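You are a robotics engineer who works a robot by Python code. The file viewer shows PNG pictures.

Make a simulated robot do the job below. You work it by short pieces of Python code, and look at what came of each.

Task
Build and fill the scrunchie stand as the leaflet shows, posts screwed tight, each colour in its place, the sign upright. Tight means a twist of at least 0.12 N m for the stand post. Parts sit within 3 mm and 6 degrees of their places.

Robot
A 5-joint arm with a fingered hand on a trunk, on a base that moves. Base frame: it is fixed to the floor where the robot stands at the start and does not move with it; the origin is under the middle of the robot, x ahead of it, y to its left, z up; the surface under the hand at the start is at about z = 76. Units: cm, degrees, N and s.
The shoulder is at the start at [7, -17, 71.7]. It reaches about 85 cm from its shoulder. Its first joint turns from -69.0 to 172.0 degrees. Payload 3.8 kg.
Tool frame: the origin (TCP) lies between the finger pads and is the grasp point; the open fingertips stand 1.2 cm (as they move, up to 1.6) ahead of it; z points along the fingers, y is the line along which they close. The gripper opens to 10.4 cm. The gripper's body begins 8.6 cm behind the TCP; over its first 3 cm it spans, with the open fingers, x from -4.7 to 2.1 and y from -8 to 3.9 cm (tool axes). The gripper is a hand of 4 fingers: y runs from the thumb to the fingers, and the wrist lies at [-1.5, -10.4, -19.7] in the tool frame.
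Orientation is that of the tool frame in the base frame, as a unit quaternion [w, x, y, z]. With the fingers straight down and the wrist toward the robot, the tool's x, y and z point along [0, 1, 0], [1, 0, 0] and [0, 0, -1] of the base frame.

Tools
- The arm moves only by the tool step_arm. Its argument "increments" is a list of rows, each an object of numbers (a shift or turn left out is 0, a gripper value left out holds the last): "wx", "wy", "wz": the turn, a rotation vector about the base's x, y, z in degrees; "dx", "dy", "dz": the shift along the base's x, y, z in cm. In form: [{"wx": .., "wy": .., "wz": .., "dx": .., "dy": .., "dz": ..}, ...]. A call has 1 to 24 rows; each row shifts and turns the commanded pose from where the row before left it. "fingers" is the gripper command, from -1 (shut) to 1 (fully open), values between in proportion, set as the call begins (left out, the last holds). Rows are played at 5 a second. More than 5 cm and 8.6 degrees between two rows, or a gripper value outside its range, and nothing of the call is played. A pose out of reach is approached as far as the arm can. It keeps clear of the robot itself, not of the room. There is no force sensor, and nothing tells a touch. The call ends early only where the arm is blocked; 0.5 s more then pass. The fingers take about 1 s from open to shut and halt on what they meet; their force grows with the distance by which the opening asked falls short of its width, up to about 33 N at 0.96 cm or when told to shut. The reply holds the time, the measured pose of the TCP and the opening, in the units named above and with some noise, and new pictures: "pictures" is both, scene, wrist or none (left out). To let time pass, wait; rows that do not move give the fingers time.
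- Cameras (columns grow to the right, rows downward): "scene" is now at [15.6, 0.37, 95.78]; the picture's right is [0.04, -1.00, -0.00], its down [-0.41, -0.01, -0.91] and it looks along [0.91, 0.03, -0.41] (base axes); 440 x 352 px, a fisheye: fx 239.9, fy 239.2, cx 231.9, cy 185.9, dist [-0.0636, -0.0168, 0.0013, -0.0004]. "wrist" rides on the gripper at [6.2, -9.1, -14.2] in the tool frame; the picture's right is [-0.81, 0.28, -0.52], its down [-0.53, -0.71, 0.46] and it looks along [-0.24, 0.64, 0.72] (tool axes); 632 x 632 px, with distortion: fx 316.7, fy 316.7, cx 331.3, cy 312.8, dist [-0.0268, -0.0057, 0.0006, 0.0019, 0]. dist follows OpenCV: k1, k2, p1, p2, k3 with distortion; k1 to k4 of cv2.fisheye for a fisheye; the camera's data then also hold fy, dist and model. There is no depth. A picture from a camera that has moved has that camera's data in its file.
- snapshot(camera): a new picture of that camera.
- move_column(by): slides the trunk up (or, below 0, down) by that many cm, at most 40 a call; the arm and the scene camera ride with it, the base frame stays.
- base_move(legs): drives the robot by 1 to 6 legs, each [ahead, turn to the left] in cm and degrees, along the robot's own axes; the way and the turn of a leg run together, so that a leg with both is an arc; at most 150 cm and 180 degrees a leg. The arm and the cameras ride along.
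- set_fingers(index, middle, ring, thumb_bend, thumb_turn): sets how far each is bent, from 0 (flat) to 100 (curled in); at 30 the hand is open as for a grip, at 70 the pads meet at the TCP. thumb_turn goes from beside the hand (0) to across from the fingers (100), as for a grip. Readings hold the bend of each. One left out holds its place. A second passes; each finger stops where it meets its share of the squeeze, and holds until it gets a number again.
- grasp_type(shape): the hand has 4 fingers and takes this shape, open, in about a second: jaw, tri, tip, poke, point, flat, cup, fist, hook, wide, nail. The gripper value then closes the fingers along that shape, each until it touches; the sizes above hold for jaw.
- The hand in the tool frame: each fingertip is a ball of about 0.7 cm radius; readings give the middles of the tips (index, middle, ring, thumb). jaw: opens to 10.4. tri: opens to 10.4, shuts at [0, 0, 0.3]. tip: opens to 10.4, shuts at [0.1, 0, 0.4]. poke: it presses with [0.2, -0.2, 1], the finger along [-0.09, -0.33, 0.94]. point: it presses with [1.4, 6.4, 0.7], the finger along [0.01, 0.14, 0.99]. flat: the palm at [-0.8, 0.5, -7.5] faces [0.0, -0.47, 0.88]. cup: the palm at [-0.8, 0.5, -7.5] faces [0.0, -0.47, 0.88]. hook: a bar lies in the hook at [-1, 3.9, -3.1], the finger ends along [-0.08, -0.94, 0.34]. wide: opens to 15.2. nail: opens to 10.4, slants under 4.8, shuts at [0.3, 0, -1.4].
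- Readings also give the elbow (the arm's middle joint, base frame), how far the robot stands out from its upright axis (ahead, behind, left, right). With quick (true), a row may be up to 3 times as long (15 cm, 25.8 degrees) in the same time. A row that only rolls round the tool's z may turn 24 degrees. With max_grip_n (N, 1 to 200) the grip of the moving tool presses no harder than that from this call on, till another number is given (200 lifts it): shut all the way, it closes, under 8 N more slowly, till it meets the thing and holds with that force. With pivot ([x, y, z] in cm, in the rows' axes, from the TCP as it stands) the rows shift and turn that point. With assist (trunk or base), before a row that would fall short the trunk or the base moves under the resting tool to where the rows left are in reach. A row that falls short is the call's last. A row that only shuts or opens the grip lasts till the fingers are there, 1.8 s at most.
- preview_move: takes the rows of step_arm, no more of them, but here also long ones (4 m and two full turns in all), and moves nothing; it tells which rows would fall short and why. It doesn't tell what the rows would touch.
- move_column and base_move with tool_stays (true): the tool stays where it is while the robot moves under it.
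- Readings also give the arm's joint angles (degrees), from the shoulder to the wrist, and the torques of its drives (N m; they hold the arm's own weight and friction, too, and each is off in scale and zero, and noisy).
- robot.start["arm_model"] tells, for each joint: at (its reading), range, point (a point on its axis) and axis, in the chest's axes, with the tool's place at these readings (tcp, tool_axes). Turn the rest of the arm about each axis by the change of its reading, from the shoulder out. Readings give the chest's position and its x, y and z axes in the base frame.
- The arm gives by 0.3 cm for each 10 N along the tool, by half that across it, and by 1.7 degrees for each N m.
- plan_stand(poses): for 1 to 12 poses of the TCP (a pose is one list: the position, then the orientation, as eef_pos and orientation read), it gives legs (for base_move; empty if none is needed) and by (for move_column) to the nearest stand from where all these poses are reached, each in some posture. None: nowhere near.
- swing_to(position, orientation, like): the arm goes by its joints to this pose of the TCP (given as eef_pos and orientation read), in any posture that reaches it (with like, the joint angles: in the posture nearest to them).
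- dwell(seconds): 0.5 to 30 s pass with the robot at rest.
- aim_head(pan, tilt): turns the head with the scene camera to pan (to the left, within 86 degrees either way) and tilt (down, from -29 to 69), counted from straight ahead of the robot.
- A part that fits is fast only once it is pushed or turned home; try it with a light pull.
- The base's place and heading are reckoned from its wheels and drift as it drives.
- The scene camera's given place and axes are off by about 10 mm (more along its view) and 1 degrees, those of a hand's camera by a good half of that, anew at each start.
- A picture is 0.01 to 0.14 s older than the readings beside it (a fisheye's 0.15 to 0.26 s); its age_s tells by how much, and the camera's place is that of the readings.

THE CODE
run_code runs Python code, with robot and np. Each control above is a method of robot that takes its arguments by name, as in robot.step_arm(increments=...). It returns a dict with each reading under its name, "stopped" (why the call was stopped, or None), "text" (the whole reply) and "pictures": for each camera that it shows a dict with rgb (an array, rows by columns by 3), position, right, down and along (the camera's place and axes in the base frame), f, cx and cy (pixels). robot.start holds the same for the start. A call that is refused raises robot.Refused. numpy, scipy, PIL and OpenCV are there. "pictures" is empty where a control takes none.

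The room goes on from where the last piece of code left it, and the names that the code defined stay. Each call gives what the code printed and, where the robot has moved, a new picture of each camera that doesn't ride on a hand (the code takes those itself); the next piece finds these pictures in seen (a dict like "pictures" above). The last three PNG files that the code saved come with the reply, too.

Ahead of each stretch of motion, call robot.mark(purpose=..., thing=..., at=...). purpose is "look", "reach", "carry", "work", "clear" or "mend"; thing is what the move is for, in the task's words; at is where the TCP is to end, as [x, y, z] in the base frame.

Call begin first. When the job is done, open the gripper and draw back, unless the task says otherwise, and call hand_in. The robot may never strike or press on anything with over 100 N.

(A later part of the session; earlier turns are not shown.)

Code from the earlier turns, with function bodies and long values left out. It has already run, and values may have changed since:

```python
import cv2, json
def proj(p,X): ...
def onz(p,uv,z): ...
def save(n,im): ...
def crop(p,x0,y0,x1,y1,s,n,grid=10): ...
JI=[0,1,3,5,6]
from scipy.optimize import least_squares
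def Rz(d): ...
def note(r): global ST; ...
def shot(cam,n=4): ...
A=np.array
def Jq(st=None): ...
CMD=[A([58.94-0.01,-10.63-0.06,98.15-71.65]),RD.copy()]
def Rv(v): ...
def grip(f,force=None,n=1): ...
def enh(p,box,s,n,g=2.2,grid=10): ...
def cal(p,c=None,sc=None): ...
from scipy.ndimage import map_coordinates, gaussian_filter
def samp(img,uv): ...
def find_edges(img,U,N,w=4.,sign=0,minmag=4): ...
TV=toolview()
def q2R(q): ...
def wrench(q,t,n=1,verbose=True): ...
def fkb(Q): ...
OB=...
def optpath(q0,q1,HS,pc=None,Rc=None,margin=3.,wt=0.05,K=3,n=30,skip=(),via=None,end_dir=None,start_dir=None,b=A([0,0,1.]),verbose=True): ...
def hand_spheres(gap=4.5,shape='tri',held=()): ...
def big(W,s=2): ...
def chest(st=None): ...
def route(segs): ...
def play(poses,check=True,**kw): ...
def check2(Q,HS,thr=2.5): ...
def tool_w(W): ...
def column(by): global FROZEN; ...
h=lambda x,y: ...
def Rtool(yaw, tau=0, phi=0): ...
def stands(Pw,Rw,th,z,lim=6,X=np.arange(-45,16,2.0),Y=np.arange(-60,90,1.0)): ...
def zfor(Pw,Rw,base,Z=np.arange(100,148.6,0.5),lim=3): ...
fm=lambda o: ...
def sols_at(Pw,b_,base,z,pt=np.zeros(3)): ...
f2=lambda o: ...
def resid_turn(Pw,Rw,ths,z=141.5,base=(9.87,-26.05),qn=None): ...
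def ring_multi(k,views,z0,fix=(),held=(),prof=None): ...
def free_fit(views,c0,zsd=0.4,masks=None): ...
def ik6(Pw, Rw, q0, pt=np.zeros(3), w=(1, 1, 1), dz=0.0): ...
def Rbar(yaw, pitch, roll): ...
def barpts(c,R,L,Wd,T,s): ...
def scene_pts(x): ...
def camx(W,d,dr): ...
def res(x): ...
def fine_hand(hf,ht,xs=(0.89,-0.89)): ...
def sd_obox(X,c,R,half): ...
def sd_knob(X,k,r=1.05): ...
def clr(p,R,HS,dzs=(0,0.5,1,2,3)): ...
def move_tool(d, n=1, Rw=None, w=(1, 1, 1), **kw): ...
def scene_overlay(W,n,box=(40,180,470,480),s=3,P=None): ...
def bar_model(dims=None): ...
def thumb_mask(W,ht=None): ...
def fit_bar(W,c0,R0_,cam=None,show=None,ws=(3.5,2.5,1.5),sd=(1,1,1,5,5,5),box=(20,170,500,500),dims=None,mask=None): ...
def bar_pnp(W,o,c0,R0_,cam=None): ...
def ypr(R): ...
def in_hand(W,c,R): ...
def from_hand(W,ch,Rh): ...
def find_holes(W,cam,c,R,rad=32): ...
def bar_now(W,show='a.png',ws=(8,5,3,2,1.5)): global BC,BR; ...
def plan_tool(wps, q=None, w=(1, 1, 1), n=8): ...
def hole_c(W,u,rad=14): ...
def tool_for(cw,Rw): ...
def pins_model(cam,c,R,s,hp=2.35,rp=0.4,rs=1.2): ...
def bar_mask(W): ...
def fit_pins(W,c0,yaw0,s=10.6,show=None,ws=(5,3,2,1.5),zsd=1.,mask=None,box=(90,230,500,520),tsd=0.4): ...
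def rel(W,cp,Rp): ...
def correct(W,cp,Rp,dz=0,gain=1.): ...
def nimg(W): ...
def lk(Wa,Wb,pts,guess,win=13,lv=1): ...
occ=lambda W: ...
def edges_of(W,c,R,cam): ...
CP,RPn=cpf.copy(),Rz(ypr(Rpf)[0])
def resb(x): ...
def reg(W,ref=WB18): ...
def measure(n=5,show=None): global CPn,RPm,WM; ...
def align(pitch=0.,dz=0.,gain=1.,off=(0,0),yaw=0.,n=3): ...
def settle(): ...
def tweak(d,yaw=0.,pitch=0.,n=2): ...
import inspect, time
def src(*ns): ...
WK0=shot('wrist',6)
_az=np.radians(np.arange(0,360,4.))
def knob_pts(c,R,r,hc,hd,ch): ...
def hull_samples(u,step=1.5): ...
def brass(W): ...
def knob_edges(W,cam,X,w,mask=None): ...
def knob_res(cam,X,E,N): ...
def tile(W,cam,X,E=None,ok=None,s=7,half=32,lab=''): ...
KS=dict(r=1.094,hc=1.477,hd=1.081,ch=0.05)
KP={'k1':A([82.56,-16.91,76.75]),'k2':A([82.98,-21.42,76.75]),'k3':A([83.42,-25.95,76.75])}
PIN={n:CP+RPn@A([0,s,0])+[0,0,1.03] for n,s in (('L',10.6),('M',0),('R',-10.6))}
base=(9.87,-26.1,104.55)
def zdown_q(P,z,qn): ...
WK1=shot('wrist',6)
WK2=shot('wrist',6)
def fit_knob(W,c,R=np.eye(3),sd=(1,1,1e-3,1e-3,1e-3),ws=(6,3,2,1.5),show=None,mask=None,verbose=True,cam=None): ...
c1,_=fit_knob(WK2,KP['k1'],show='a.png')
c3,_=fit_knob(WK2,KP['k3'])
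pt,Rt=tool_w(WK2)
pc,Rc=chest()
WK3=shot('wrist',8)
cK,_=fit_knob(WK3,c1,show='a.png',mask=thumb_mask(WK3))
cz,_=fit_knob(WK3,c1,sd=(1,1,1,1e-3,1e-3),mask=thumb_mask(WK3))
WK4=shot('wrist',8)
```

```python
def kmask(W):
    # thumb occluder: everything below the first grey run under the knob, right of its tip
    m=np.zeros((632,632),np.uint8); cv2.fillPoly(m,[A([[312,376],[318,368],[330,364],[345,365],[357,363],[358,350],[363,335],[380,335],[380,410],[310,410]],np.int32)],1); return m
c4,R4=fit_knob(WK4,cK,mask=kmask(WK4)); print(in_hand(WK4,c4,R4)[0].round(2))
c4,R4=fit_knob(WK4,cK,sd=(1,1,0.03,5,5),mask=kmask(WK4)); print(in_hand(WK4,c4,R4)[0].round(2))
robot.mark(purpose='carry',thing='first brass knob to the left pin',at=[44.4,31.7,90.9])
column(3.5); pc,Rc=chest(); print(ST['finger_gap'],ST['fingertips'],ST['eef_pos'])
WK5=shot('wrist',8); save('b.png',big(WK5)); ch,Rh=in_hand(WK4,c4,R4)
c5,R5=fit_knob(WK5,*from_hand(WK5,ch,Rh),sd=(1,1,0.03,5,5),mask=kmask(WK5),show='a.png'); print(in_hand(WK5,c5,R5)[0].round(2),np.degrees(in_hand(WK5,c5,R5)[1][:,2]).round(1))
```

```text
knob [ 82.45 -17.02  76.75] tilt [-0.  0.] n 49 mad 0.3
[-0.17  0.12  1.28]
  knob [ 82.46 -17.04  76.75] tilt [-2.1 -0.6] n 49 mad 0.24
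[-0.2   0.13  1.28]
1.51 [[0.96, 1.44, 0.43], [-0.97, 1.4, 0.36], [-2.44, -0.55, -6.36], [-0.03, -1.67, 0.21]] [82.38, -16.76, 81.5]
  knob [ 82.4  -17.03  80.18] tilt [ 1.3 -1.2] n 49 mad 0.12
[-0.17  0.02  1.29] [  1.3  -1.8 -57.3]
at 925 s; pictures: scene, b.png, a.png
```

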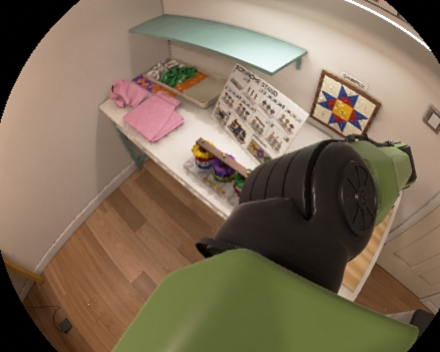

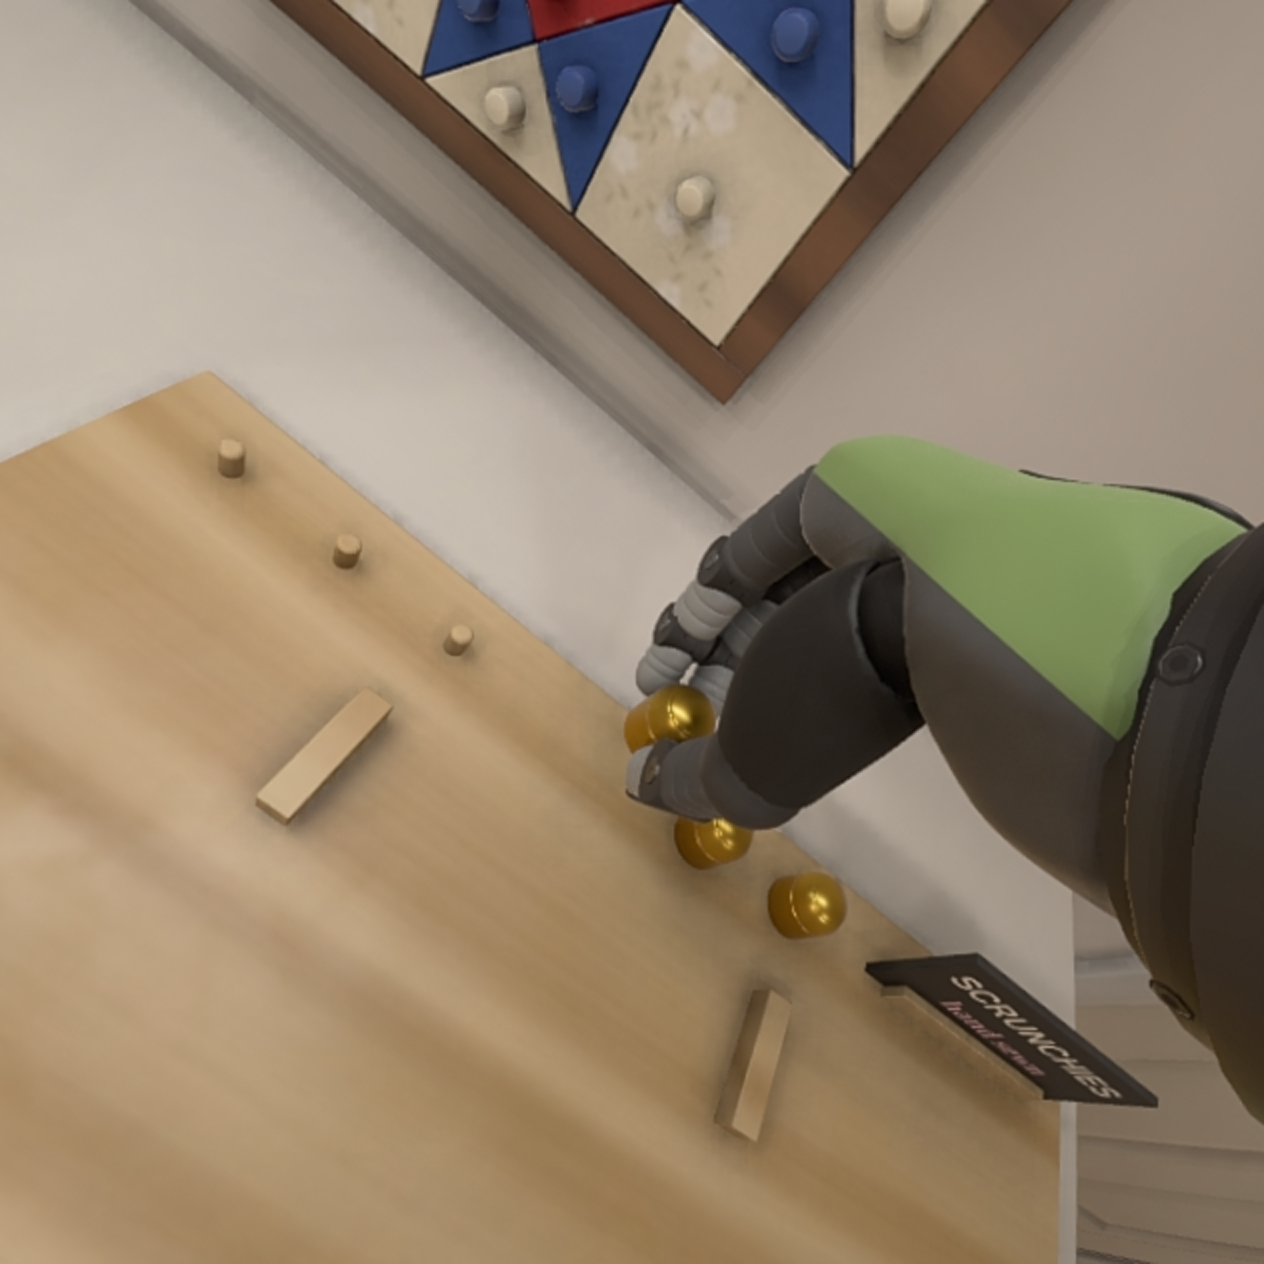

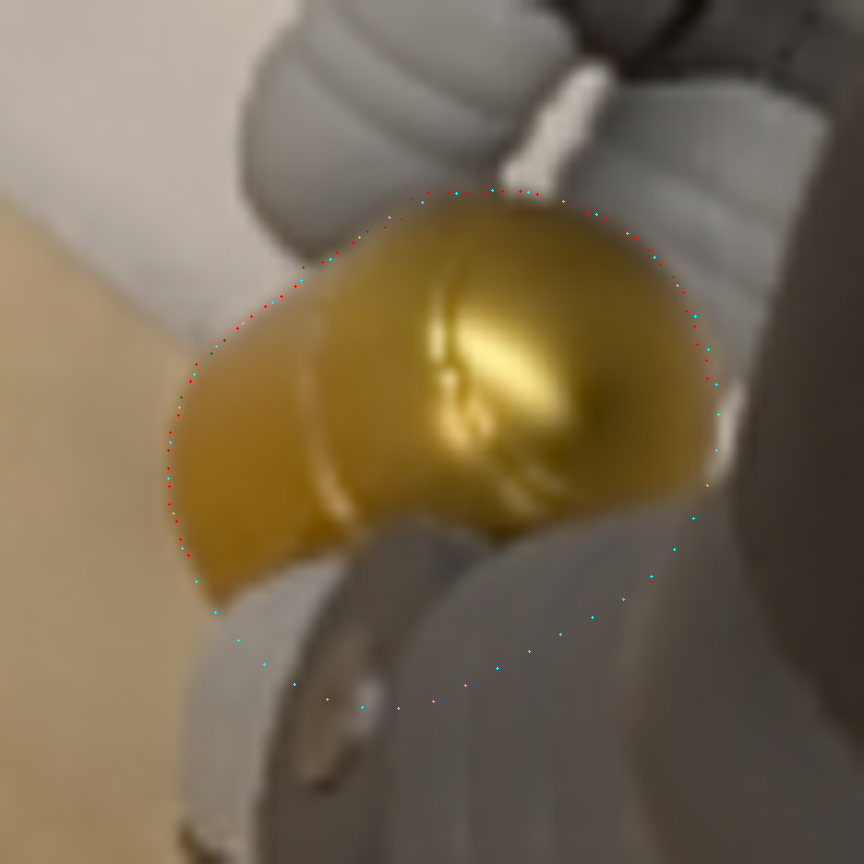

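```python
vs=[(n,k) for n in ('WB8','WB9','WB10') for k in KP]+[(n,'k1') for n in ('WB12','WB13','WB14','WK2','WK3')]+[(n,'k3') for n in ('WK2','WK3','WK4','WK5')]
ns=sorted(set(n for n,k in vs)); ks=list(KP)
def unp(y): return y[:3],y[3],y[4:10].reshape(3,2),y[10:].reshape(-1,6)
x=np.r_[[1.094,1.477,1.081],76.75,np.concatenate([KP[k][:2] for k in ks]),np.zeros(6*len(ns))]
def mdl(y,n,k):
    s,z,P,e=unp(y); e=e[ns.index(n)]; return camx(globals()[n],e[:3],e[3:]),knob_pts([*P[ks.index(k)],z],np.eye(3),*s,0.05)
t0=time.time()
for w in (3,1.5):
    D=[knob_edges(globals()[n],*mdl(x,n,k),w) for n,k in vs]
    so=least_squares(lambda y:np.concatenate([knob_res(*mdl(y,n,k),E[ok],N[ok])/0.5 for (n,k),(E,N,ok) in zip(vs,D)]+[(unp(y)[3]/A([.03,.03,.03,.08,.08,.08])).ravel()]),x,loss='soft_l1',max_nfev=8); x=so.x
s,z,P,e=unp(x); C=np.linalg.inv(so.jac.T@so.jac); print(s.round(3),z.round(3),np.sqrt(C[3,3]).round(3),P.round(2),time.time()-t0); print(dict(zip(ns,e.round(2).tolist())))
del OB['nk1']
KH=A([-0.17,0.02,1.29]); HSK=hand_spheres(1.6,'tri',held=[[0,0,0.3,1.15],[0,0,-0.3,1.1]])
S=sols_at(PIN['L']+[0,0,1.43+2.0],A([0,0,1.]),base,pc[2],pt=KH); print([(round(a),q.round(0)) for a,q,s_ in S]); qL=S[0][1]
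q0=ik6(pc+Rc@CMD[0],Rc@CMD[1],Jq())[0]
Q=optpath(q0,qL,HSK,margin=3.,wt=0.02,start_dir=[-0.4,0.3,0.6],end_dir=[-0.1,0.5,-0.5]); check2(Q,HSK)
p,R,_=fkb(A(Q)); print((pc+p@Rc.T)[::9].round(1)); ps=route([(Q,4.0)]); print(len(ps))
```

```text
[1.086 1.456 1.087] 76.813 0.065 [[ 82.49 -16.91]
 [ 82.92 -21.41]
 [ 83.37 -25.91]] 11.411359310150146
{'WB10': [0.03, -0.07, -0.04, -0.19, -0.01, -0.06], 'WB12': [0.0, 0.01, -0.03, 0.02, 0.03, 0.02], 'WB13': [-0.02, -0.01, 0.01, -0.01, 0.01, -0.02], 'WB14': [-0.02, -0.01, 0.01, -0.01, 0.01, -0.02], 'WB8': [-0.01, 0.01, -0.03, 0.02, 0.05, 0.01], 'WB9': [0.01, 0.01, -0.02, -0.02, -0.01, 0.03], 'WK2': [-0.0, -0.0, 0.01, 0.06, 0.02, -0.05], 'WK3': [-0.03, -0.01, 0.02, -0.01, 0.03, -0.03], 'WK4': [0.02, 0.03, 0.01, 0.01, -0.05, 0.07], 'WK5': [0.01, 0.0, 0.06, -0.04, -0.07, 0.02]}
[(30, array([ 11.,  36.,  91., -90.,  72.]))]
gaps {'leaf': 5.8, 'table': 3.8, 'pL': 1.9, 'pM': 3.1, 'pR': 3.7, 'board': 3.4, 'kR': 4.0, 'kL': 6.4, 'kM': 6.0, 'rest': 3.4, 'nk2': 2.8, 'nk3': 7.0, 'bar': 3.1, 'pinL': 1.8, 'pinM': 2.9, 'pinR': 3.4} max tilt 17.0 len 66.0
  gaps {'pL': 1.9, 'pinL': 1.8} zmax 95.9
[[ 82.6 -16.9  81.6]
 [ 81.2 -15.9  82. ]
 [ 77.7 -13.1  82.2]
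 [ 72.7  -9.3  82.9]
 [ 67.2  -4.7  84.5]
 [ 62.    0.3  86.8]
 [ 57.4   5.5  89.4]
 [ 53.5  11.1  91.7]
 [ 50.2  16.9  93.8]
 [ 47.5  22.7  95.3]
 [ 45.6  28.   95.8]
 [ 44.3  31.8  94.3]]
21
at 925 s; pictures: none, as the robot has not moved
```

```python
KS=dict(r=1.088,hc=1.46,hd=1.086,ch=0.05); KZ0=76.80
for k,p_ in zip(ks,P): KP[k]=A([p_[0]+0.01,p_[1],KZ0])
play(ps); settle(); print(ST['eef_pos'],ST['finger_gap'],ST['fingertips'],Jq())
WK6=shot('wrist',8); save('b.png',big(WK6)); enh(WK6,(265,310,375,420),8,'a.png',g=1.4)
```

```text
[44.14, 31.87, 94.36] 1.44 [[0.92, 1.35, 0.36], [-0.97, 1.4, 0.36], [-2.49, -0.59, -6.18], [-0.03, -1.67, 0.21]] [ 11.   35.2  90.9 -91.1  71.6]
at 930 s; pictures: scene, b.png, a.png
```

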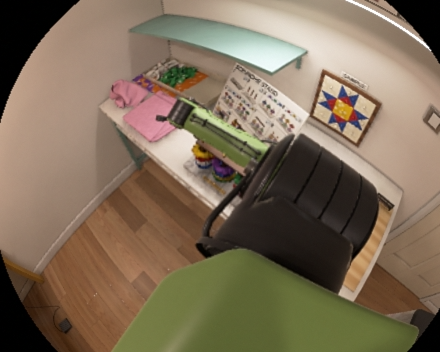

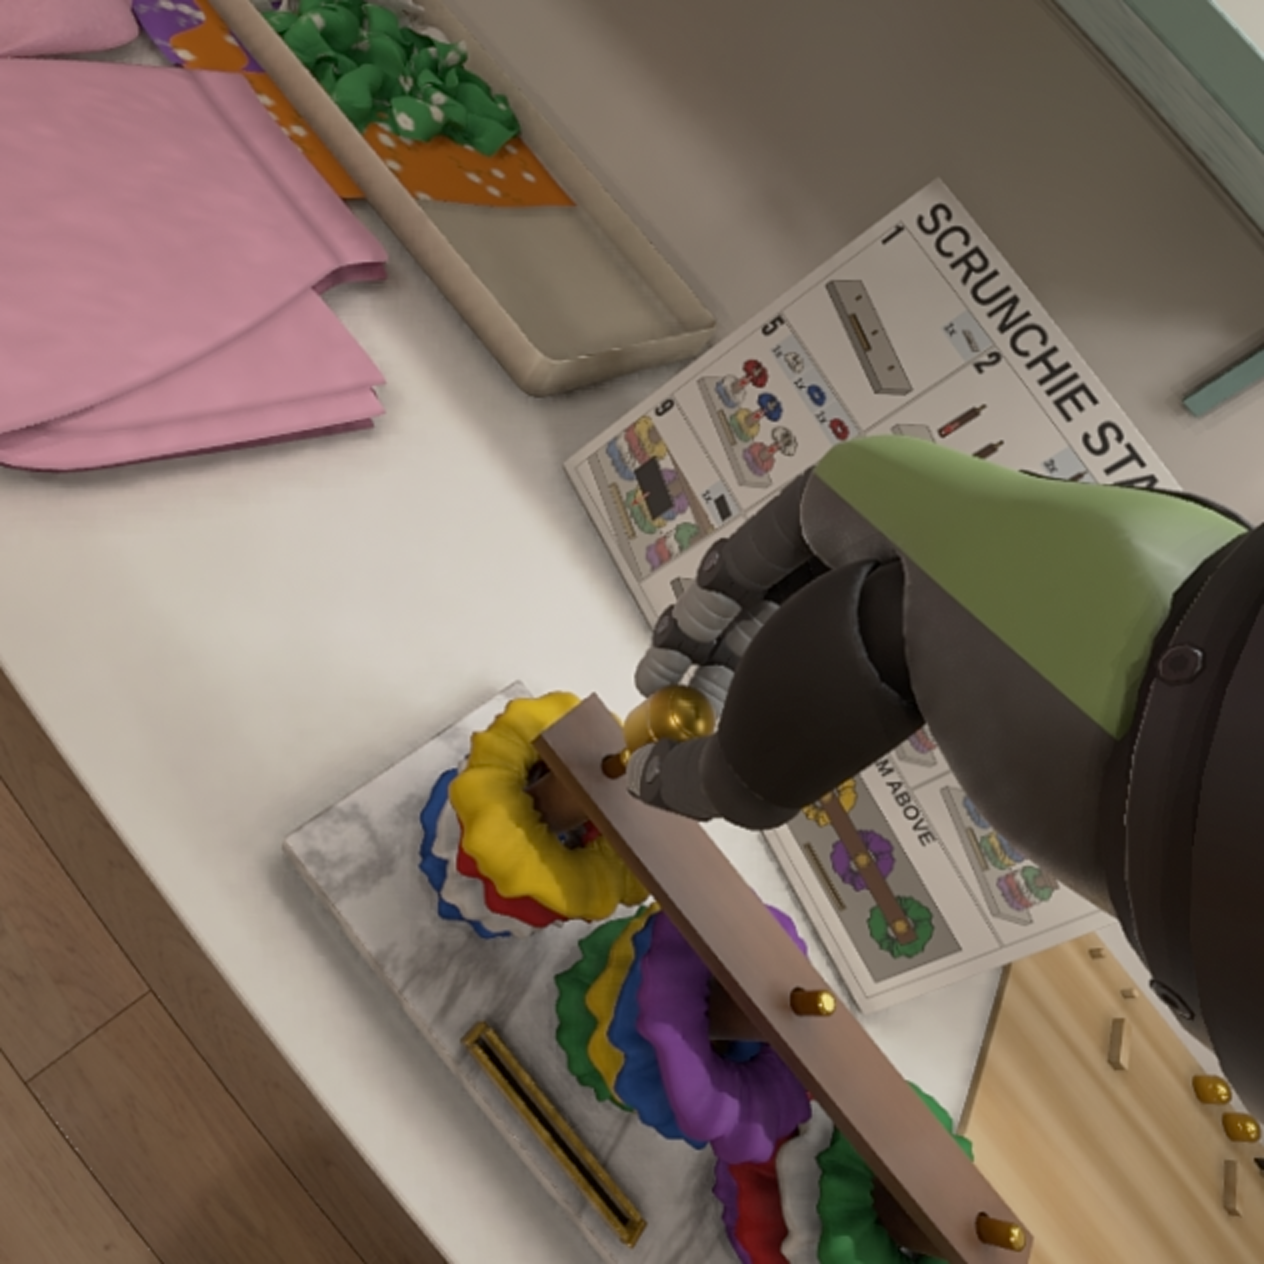

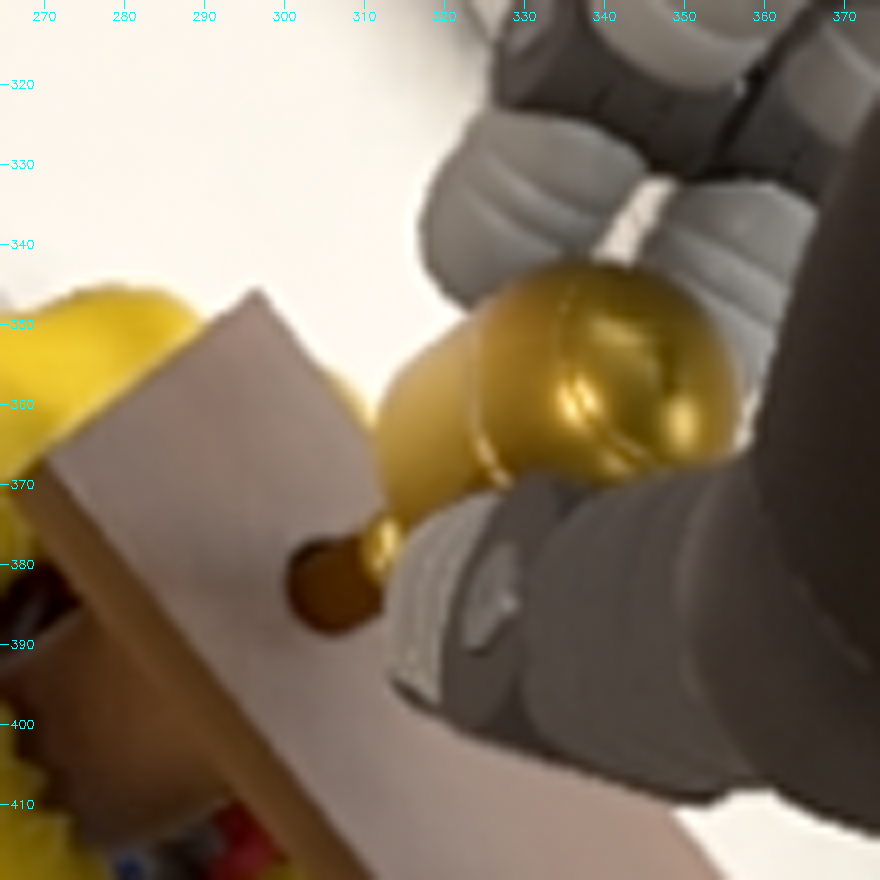

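```python
def pin_pts(b,top,r,ch=0.1,R=np.eye(3)):
    prof=A([[r,0],[r,top-ch],[r-ch,top]]); return A(b)+np.stack([prof[:,0,None]*np.cos(_az[::2]),prof[:,0,None]*np.sin(_az[::2]),prof[:,1,None]+0*_az[::2]],-1).reshape(-1,3)@R.T
def bar_edge_pts(c,R,L,Wd,T=1.0):
    t=np.linspace(-0.97,0.97,60); u=np.linspace(-0.8,0.8,9); E=[]
    for sx in (-1,1): E.append((np.c_[0*t+sx*Wd/2,t*L/2,0*t],[0,1,0],[sx,0,0]))
    for sy in (-1,1): E.append((np.c_[u*Wd/2,0*u+sy*L/2,0*u],[1,0,0],[0,sy,0]))
    return [(c+P@R.T,R@A(d,float),R@A(n,float)) for P,d,n in E]
def hmask(W,knob=True):
    m=thumb_mask(W)
    if knob: cv2.circle(m,(334,360),27,1,-1)
    return m
def stand_geo(y):
    c=CP+[0,0,1.03]+y[:3]; R=Rv(np.radians([y[3],y[4],0]))@Rz(5.5+y[5]); pins=[c+R@A([y[8+2*i],s+y[9+2*i],0]) for i,s in enumerate((10.6,0,-10.6))]
    return c,R,26.2+y[6],2.8+y[7],pins,1.43+y[14],0.395+y[15]
def stand_edges(W,cam,y,w,mask,skip=()):
    c,R,L,Wd,pins,top,r=stand_geo(y); img=gaussian_filter(W['rgbf'],(0.5,0.5,0)); out=[]
    def good(E,ok): Ui=np.clip(E.round().astype(int),0,631); return ok&(mask[Ui[:,1],Ui[:,0]]==0)&(E>4).all(1)&(E<627).all(1)
    pm=np.zeros((632,632),np.uint8)
    for i,b in enumerate(pins):
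        X=pin_pts(b,top,r) if i not in skip else knob_pts(b,np.eye(3),**KS); cv2.fillConvexPoly(pm,cv2.convexHull(proj(cam,X).round().astype(np.int32)),1)
    pm=cv2.dilate(pm,np.ones((7,7),np.uint8))
    for k,(P,d,n) in enumerate(bar_edge_pts(c,R,L,Wd)):
        U=proj(cam,P); T=proj(cam,P+0.01*d)-U; N=np.c_[T[:,1],-T[:,0]]; N/=np.maximum(np.linalg.norm(N,axis=1,keepdims=True),1e-9); E,ok=find_edges(img,U,N,w,minmag=4); ok=good(E,ok); Ui=np.clip(U.round().astype(int),0,631); ok&=pm[Ui[:,1],Ui[:,0]]==0
        out.append(('b',k,E,N,ok))
    for i,b in enumerate(pins):
        if i in skip: continue
        u=proj(cam,pin_pts(b,top,r))
        if (u<0).any(): continue
        U,N=hull_samples(u,1.0); E,ok=find_edges(img,U,N,min(w,2.5),minmag=4); up=np.diff(proj(cam,[b,b+[0,0,1]]),axis=0)[0]; ub=proj(cam,b)[0]; up/=np.linalg.norm(up)
        ok=good(E,ok)&((U-ub)@up>3.5); out.append(('p',i,E,N,ok))
    return out
def stand_res(cam,y,D):
    c,R,L,Wd,pins,top,r=stand_geo(y); BE=bar_edge_pts(c,R,L,Wd); o=[]
    for t,k,E,N,ok in D:
        if ok.sum()==0: o.append(np.zeros(0)); continue
        o.append(((E-proj(cam,BE[k][0]))*N).sum(1)[ok] if t=='b' else knob_res(cam,pin_pts(pins[k],top,r),E[ok],N[ok]))
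    return o
def stand_show(W,cam,y,D,n,box=(200,320,560,632),k=3.5):
    im=crop(big(W,1),*box,k,n)
    for t,kk,E,N,ok in D:
        for u in E[ok]: cv2.circle(im,(int((u[0]-box[0]+.5)*k),int((u[1]-box[1]+.5)*k)),1,(0,255,255),-1)
    save(n,im)
VW=[WK0,WK1,WK6]; MK=[hmask(WK0,False),hmask(WK1,False),hmask(WK6)]
PS=A([.5,.5,.3,.3,.3,1,.2,.1]+[.15]*6+[.2,.05]); CS=A([.03,.03,.03,.08,.08,.08])
def joint(VW,MK,x=None,ws=(4,2.5,1.5),SK=None):
    x=np.zeros(16+6*len(VW)) if x is None else x; cm=lambda y,i:camx(VW[i],y[16+6*i:19+6*i],y[19+6*i:22+6*i]); SK=SK or [()]*len(VW)
    for w in ws:
        D=[stand_edges(W,cm(x,i),x,w,MK[i],SK[i]) for i,W in enumerate(VW)]
        so=least_squares(lambda y:np.concatenate([np.concatenate(stand_res(cm(y,i),y,D[i]))/0.4 for i in range(len(VW))]+[y[:16]/PS,y[16:]/np.tile(CS,len(VW))]),x,loss='soft_l1',max_nfev=8); x=so.x
    for i in range(len(VW)): print(x[16+6*i:22+6*i].round(2),[(d[0]+str(d[1]),len(r),round(float(np.median(r)),2),round(float(np.median(abs(r))),2)) for d,r in zip(D[i],stand_res(cm(x,i),x,D[i])) if len(r)])
    c,R,L,Wd,pins,top,r=stand_geo(x); print(c.round(2),x[3:6].round(2),round(L,2),round(Wd,2),A(pins).round(2),round(top,2),round(r,3),x[8:14].round(2)); return x,D,[cm(x,i) for i in range(len(VW))]
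XS,D,cams=joint(VW,MK); stand_show(WK6,cams[2],XS,D[2],'a.png'); stand_show(WK1,cams[1],XS,D[1],'b.png',box=(90,230,460,500))
```

```text
[-0.05  0.02  0.   -0.01 -0.01  0.01] [('b0', 41, 0.07, 0.11), ('b1', 26, 0.09, 0.09), ('b2', 5, -0.04, 0.11), ('b3', 9, 0.0, 0.11), ('p0', 55, 0.17, 0.29), ('p1', 15, 0.01, 0.29), ('p2', 6, -0.18, 0.18)]
[ 0.03 -0.   -0.02  0.03  0.08 -0.08] [('b0', 47, -0.1, 0.11), ('b1', 32, -0.11, 0.13), ('b2', 9, -0.0, 0.09), ('b3', 9, 0.1, 0.1), ('p0', 42, -0.24, 0.38), ('p1', 37, -0.02, 0.23), ('p2', 37, -0.03, 0.21)]
[ 0.   -0.01  0.01 -0.01  0.01  0.05] [('b0', 53, 0.05, 0.08), ('b1', 45, 0.03, 0.13), ('b3', 9, -0.31, 0.31), ('p0', 7, 0.28, 0.28), ('p1', 39, 0.02, 0.22), ('p2', 48, -0.03, 0.13)]
[45.49 21.02 89.49] [0.19 0.04 0.15] 26.36 2.83 [[44.33 31.52 89.53]
 [45.35 21.07 89.49]
 [46.41 10.49 89.46]] 1.48 0.391 [-0.11 -0.03 -0.14  0.06 -0.12  0.04]
at 930 s; pictures: a.png, b.png
```

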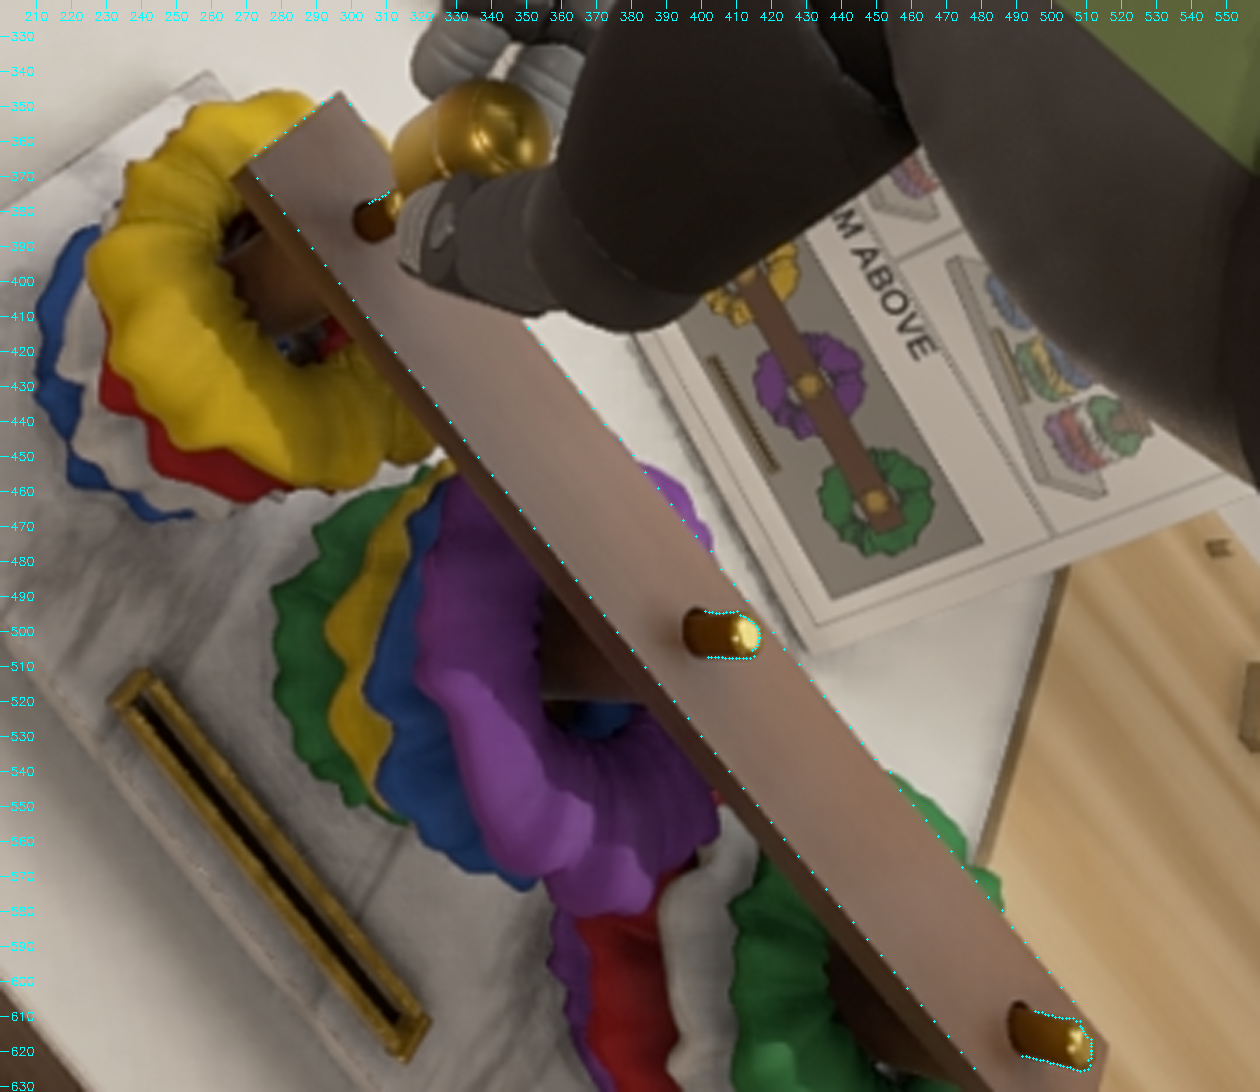

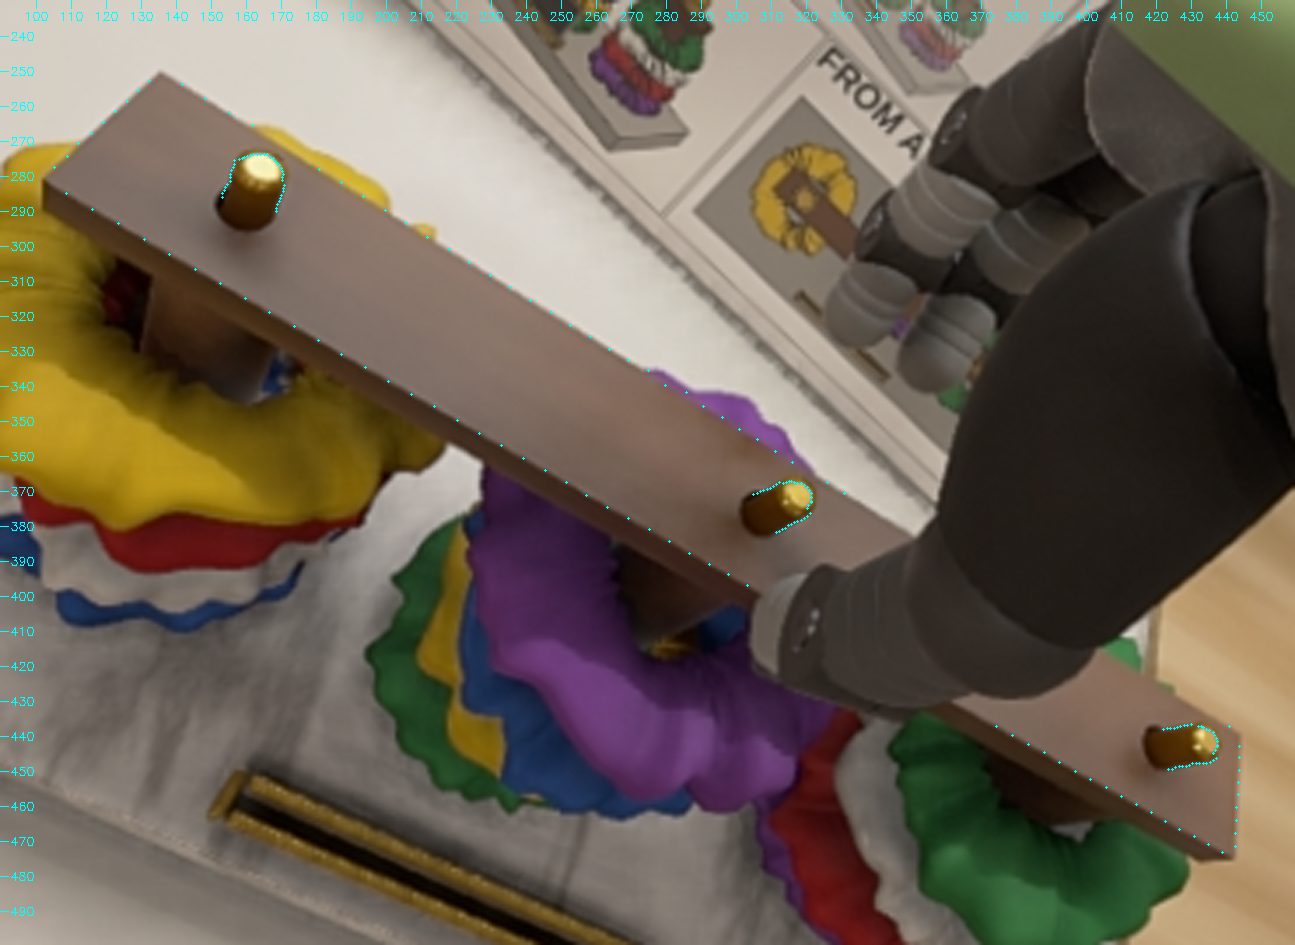

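```python
def ptile(W,cam,y,i,s=14,half=16):
    c,R,L,Wd,pins,top,r=stand_geo(y); X=pin_pts(pins[i],top,r); U,_=hull_samples(proj(cam,X),1.5); x0,y0=np.minimum((U.mean(0)-half).astype(int),632-2*half)
    im=cv2.resize((255*(W['rgbf'][y0:y0+2*half,x0:x0+2*half]/255)**0.6).astype(np.uint8),None,fx=s,fy=s,interpolation=cv2.INTER_CUBIC).copy(); P=lambda u:(int((u[0]-x0+.5)*s),int((u[1]-y0+.5)*s))
    for u in U: cv2.circle(im,P(u),1,(0,255,255),-1)
    for u in proj(cam,c+R@A([0,(10.55,0,-10.55)[i],0])+0.45*np.c_[np.cos(_az[::4]),np.sin(_az[::4]),0*_az[::4]]): cv2.circle(im,P(u),1,(255,0,255),-1)
    return im
save('a.png',np.vstack([np.hstack([ptile(W,cams[j],XS,i) for i in range(3)]) for j,W in enumerate(VW)]))
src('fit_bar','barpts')
```

```text
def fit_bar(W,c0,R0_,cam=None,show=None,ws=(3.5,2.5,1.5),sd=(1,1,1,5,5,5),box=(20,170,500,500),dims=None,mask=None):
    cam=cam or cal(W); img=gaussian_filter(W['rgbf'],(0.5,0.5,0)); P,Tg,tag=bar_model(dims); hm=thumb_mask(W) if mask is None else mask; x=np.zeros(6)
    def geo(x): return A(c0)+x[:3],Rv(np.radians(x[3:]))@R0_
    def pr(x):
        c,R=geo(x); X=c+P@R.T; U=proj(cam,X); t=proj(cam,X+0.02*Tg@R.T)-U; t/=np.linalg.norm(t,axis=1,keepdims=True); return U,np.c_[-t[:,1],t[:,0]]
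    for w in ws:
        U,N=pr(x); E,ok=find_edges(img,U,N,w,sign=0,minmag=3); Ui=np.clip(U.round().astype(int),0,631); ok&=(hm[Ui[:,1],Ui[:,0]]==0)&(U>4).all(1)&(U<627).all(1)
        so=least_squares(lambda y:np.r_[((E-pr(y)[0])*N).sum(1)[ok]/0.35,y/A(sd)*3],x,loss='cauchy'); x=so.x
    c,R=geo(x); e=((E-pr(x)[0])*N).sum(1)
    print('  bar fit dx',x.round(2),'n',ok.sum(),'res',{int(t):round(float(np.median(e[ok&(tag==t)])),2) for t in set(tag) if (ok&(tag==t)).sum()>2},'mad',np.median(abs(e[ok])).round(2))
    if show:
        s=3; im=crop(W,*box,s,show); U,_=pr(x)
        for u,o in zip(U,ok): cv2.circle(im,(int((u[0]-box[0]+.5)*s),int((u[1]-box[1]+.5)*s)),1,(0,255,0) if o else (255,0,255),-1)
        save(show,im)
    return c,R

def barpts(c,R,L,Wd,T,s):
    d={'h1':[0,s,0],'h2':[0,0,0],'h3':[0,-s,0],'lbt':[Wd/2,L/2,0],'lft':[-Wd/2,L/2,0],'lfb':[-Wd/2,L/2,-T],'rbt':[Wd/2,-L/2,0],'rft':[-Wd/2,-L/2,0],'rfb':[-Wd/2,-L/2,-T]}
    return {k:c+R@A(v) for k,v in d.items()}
at 930 s; pictures: a.png
```

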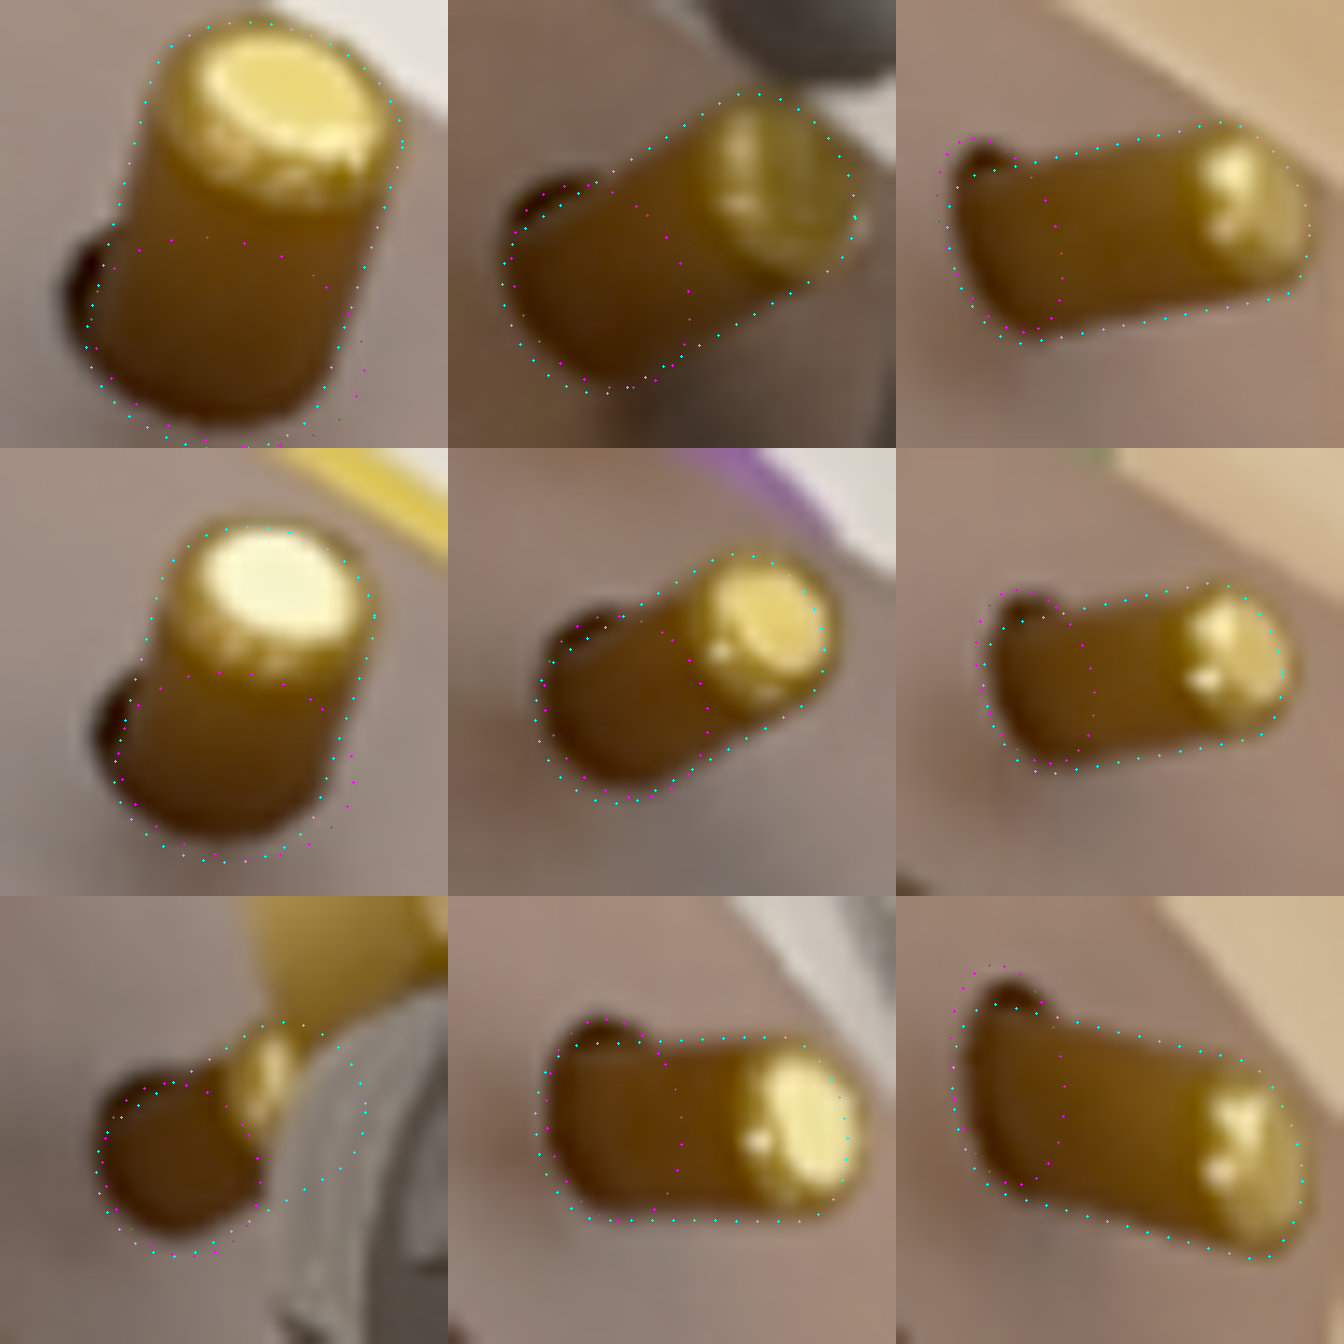

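```python
_se=stand_edges
def stand_edges(W,cam,y,w,mask,skip=()):
    out=[d for d in _se(W,cam,y,w,mask,skip) if d[0]=='b']; c,R,L,Wd,pins,top,r=stand_geo(y); img=gaussian_filter(W['rgbf'],(0.5,0.5,0)); Bc=np.repeat(img[...,2:],3,2); Yc=np.repeat(img[...,2:]-img[...,1:2],3,2)
    for i,b in enumerate(pins):
        if i in skip: continue
        u=proj(cam,pin_pts(b,top,r))
        if (u<0).any(): continue
        U,N=hull_samples(u,1.0); ub,ut=proj(cam,[b,b+[0,0,top]]); up=(ut-ub)/np.linalg.norm(ut-ub); t=(U-ub)@up/np.linalg.norm(ut-ub)
        E1,o1=find_edges(Bc,U,N,min(w,2.5),sign=1,minmag=6); E2,o2=find_edges(Yc,U,N,min(w,2.5),sign=1,minmag=4); tp=t>0.9; E=np.where(tp[:,None],E2,E1); ok=np.where(tp,o2,o1)
        n3=N@np.diff(proj(cam,[b,b+R[:,1]*0.1]),axis=0)[0]; n3/=np.abs(n3).max(); ok&=~((t<0.4)&(n3>-0.1))   # the gap of the hole shows on the left side
        Ui=np.clip(E.round().astype(int),0,631); ok&=(mask[Ui[:,1],Ui[:,0]]==0)&(E>4).all(1)&(E<627).all(1); out.append(('p',i,E,N,ok))
    return out
def hmask(W,knob=True):
    m=cv2.erode(thumb_mask(W),np.ones((3,3),np.uint8))
    if knob: cv2.circle(m,(335,360),26,1,-1)
    return m
MK=[hmask(WK0,False),hmask(WK1,False),hmask(WK6)]
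XS,D,cams=joint(VW,MK,XS,ws=(2.5,2,1.5))
save('a.png',np.vstack([np.hstack([ptile(W,cams[j],XS,i) for i in range(3)]) for j,W in enumerate(VW)]))
```

```text
[-0.03  0.01  0.02 -0.03 -0.01  0.01] [('b0', 42, -0.07, 0.09), ('b1', 26, 0.06, 0.11), ('b2', 6, -0.01, 0.1), ('b3', 9, 0.08, 0.08), ('p0', 64, 0.09, 0.21), ('p1', 11, 0.16, 0.27), ('p2', 11, 0.05, 0.15)]
[ 0.02 -0.01 -0.03 -0.   -0.   -0.06] [('b0', 47, -0.01, 0.12), ('b1', 32, -0.02, 0.1), ('b2', 9, 0.01, 0.09), ('b3', 9, -0.02, 0.06), ('p0', 52, 0.08, 0.16), ('p1', 39, -0.03, 0.13), ('p2', 36, 0.05, 0.19)]
[ 0.    0.    0.01 -0.03 -0.03  0.04] [('b0', 53, 0.05, 0.08), ('b1', 46, 0.04, 0.12), ('b2', 2, 0.06, 0.1), ('b3', 9, -0.15, 0.16), ('p0', 18, -0.15, 0.22), ('p1', 40, 0.12, 0.16), ('p2', 43, 0.08, 0.15)]
[45.48 21.05 89.54] [-0.02  0.03  0.04] 26.28 2.83 [[44.43 31.54 89.53]
 [45.44 21.01 89.54]
 [46.48 10.43 89.54]] 1.36 0.385 [-0.03 -0.06 -0.04 -0.04 -0.03 -0.07]
at 930 s; pictures: a.png
```

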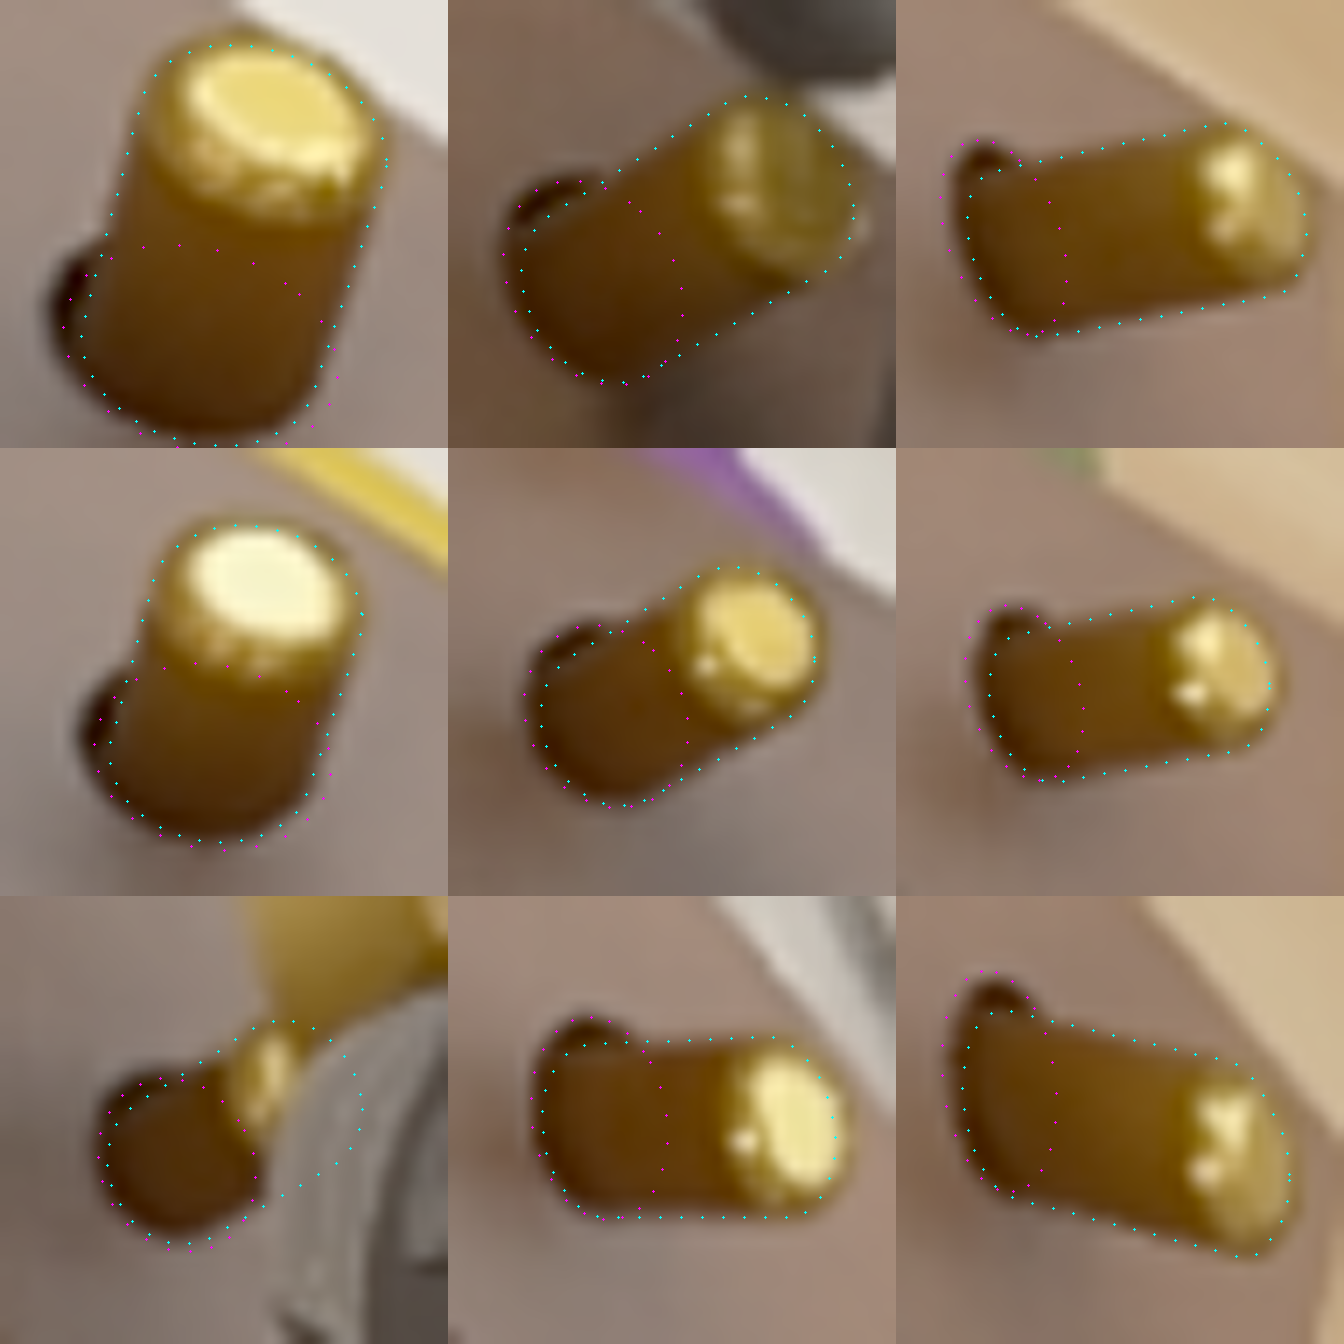

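```python
YS=XS[:16].copy(); YS[14]=-0.04; PINS=stand_geo(YS)[4]; ZB=89.54; ZP=90.97
def reg_stand(W,skip=(),ws=(3,2,1.5),knob=True,verbose=True):
    m=hmask(W,knob); e=np.zeros(6); sd=A([.1,.1,.06,.1,.1,.1])
    for w in ws:
        D=stand_edges(W,camx(W,e[:3],e[3:]),YS,w,m,skip)
        so=least_squares(lambda y:np.r_[np.concatenate(stand_res(camx(W,y[:3],y[3:]),YS,D))/0.4,y/sd],e,loss='soft_l1'); e=so.x
    cam=camx(W,e[:3],e[3:])
    if verbose: print('  reg',e.round(2),[(d[0]+str(d[1]),len(r),round(float(np.median(r)),2)) for d,r in zip(D,stand_res(cam,YS,D)) if len(r)])
    return cam
def tool_of(c):
    R=A([c[k] for k in('right','down','along')]).T@A([TV[k] for k in('right','down','along')]); return c['position']-R@TV['position'],R
def knob_edges(W,cam,X,w,mask=None):
    U,N=hull_samples(proj(cam,X)); img=brass(W); E,ok=find_edges(img,U,N,w,minmag=3)
    ins=samp(img,(E-2.0*N)[:,None])[:,0]; out=samp(img,(E+2.0*N)[:,None])[:,0]
    sat=lambda v:1-v[:,2]/np.maximum(v[:,0],1); ok&=(sat(ins)>0.3)&(sat(ins)-sat(out)>0.1)&(ins[:,1]/np.maximum(ins[:,0],1)>0.5)
    if mask is not None: Ui=np.clip(E.round().astype(int),0,631); ok&=mask[Ui[:,1],Ui[:,0]]==0
    return E,N,ok
FLIP=np.diag([1,-1,-1.])
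def knob_hand(W,ch,Rh=FLIP,zsd=0.01,tsd=4,show=None,ws=(3,2,1.5)):
    # fit in the tool frame (flipped so that z is up)
    cam=dict(TV); 
    for k in('position','right','down','along'): cam[k]=FLIP@TV[k]
    c,R=fit_knob(W,FLIP@ch,FLIP@Rh,sd=(1,1,zsd,tsd,tsd),mask=kmask(W),cam=cam,show=show,ws=ws,verbose=False); c,R=FLIP@c,FLIP@R
    print('  in hand',c.round(3),'top leans',np.degrees(R[:2,2]).round(1)); return c,R
def align(W,i,ch,Rh,skip=()):
    cam=reg_stand(W,skip); pt,Rt=tool_of(cam); kb=pt+Rt@ch; ax=Rt@Rh[:,2]; d=PINS[i]-kb
    print('  pin-knob',d[:2].round(3),'foot above pin top',(kb[2]-ZP).round(2),'above bar',(kb[2]-ZB).round(2),'lean',np.degrees(ax[:2]).round(1),'tcp',pt.round(2)); return d,ax
ch=A([-0.15,-0.01,1.24])
for W in (WK5,WK6): ch1,Rh1=knob_hand(W,ch,show='a.png'); knob_hand(W,ch,zsd=1)
d,ax=align(WK6,0,ch1,Rh1); print((pc+Rc@CMD[0]).round(2))
```

```text
in hand [-0.136 -0.02   1.24 ] top leans [ 0.7 -1.4]
  in hand [-0.223  0.131  1.508] top leans [0.2 0.9]
  in hand [-0.145 -0.044  1.24 ] top leans [ 1.9 -1.3]
  in hand [-0.215  0.081  1.488] top leans [0.6 1.4]
  reg [ 0.02  0.02  0.03 -0.08  0.03  0.05] [('b0', 53, 0.02), ('b1', 46, -0.05), ('b2', 1, -0.1), ('b3', 9, -0.12), ('p0', 17, -0.17), ('p1', 41, 0.12), ('p2', 44, 0.02)]
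  pin-knob [ 0.336 -0.206] foot above pin top 2.13 above bar 3.56 lean [-1.6  1.1] tcp [44.07 31.9  94.34]
[44.34 31.83 94.27]
at 930 s; pictures: a.png
```

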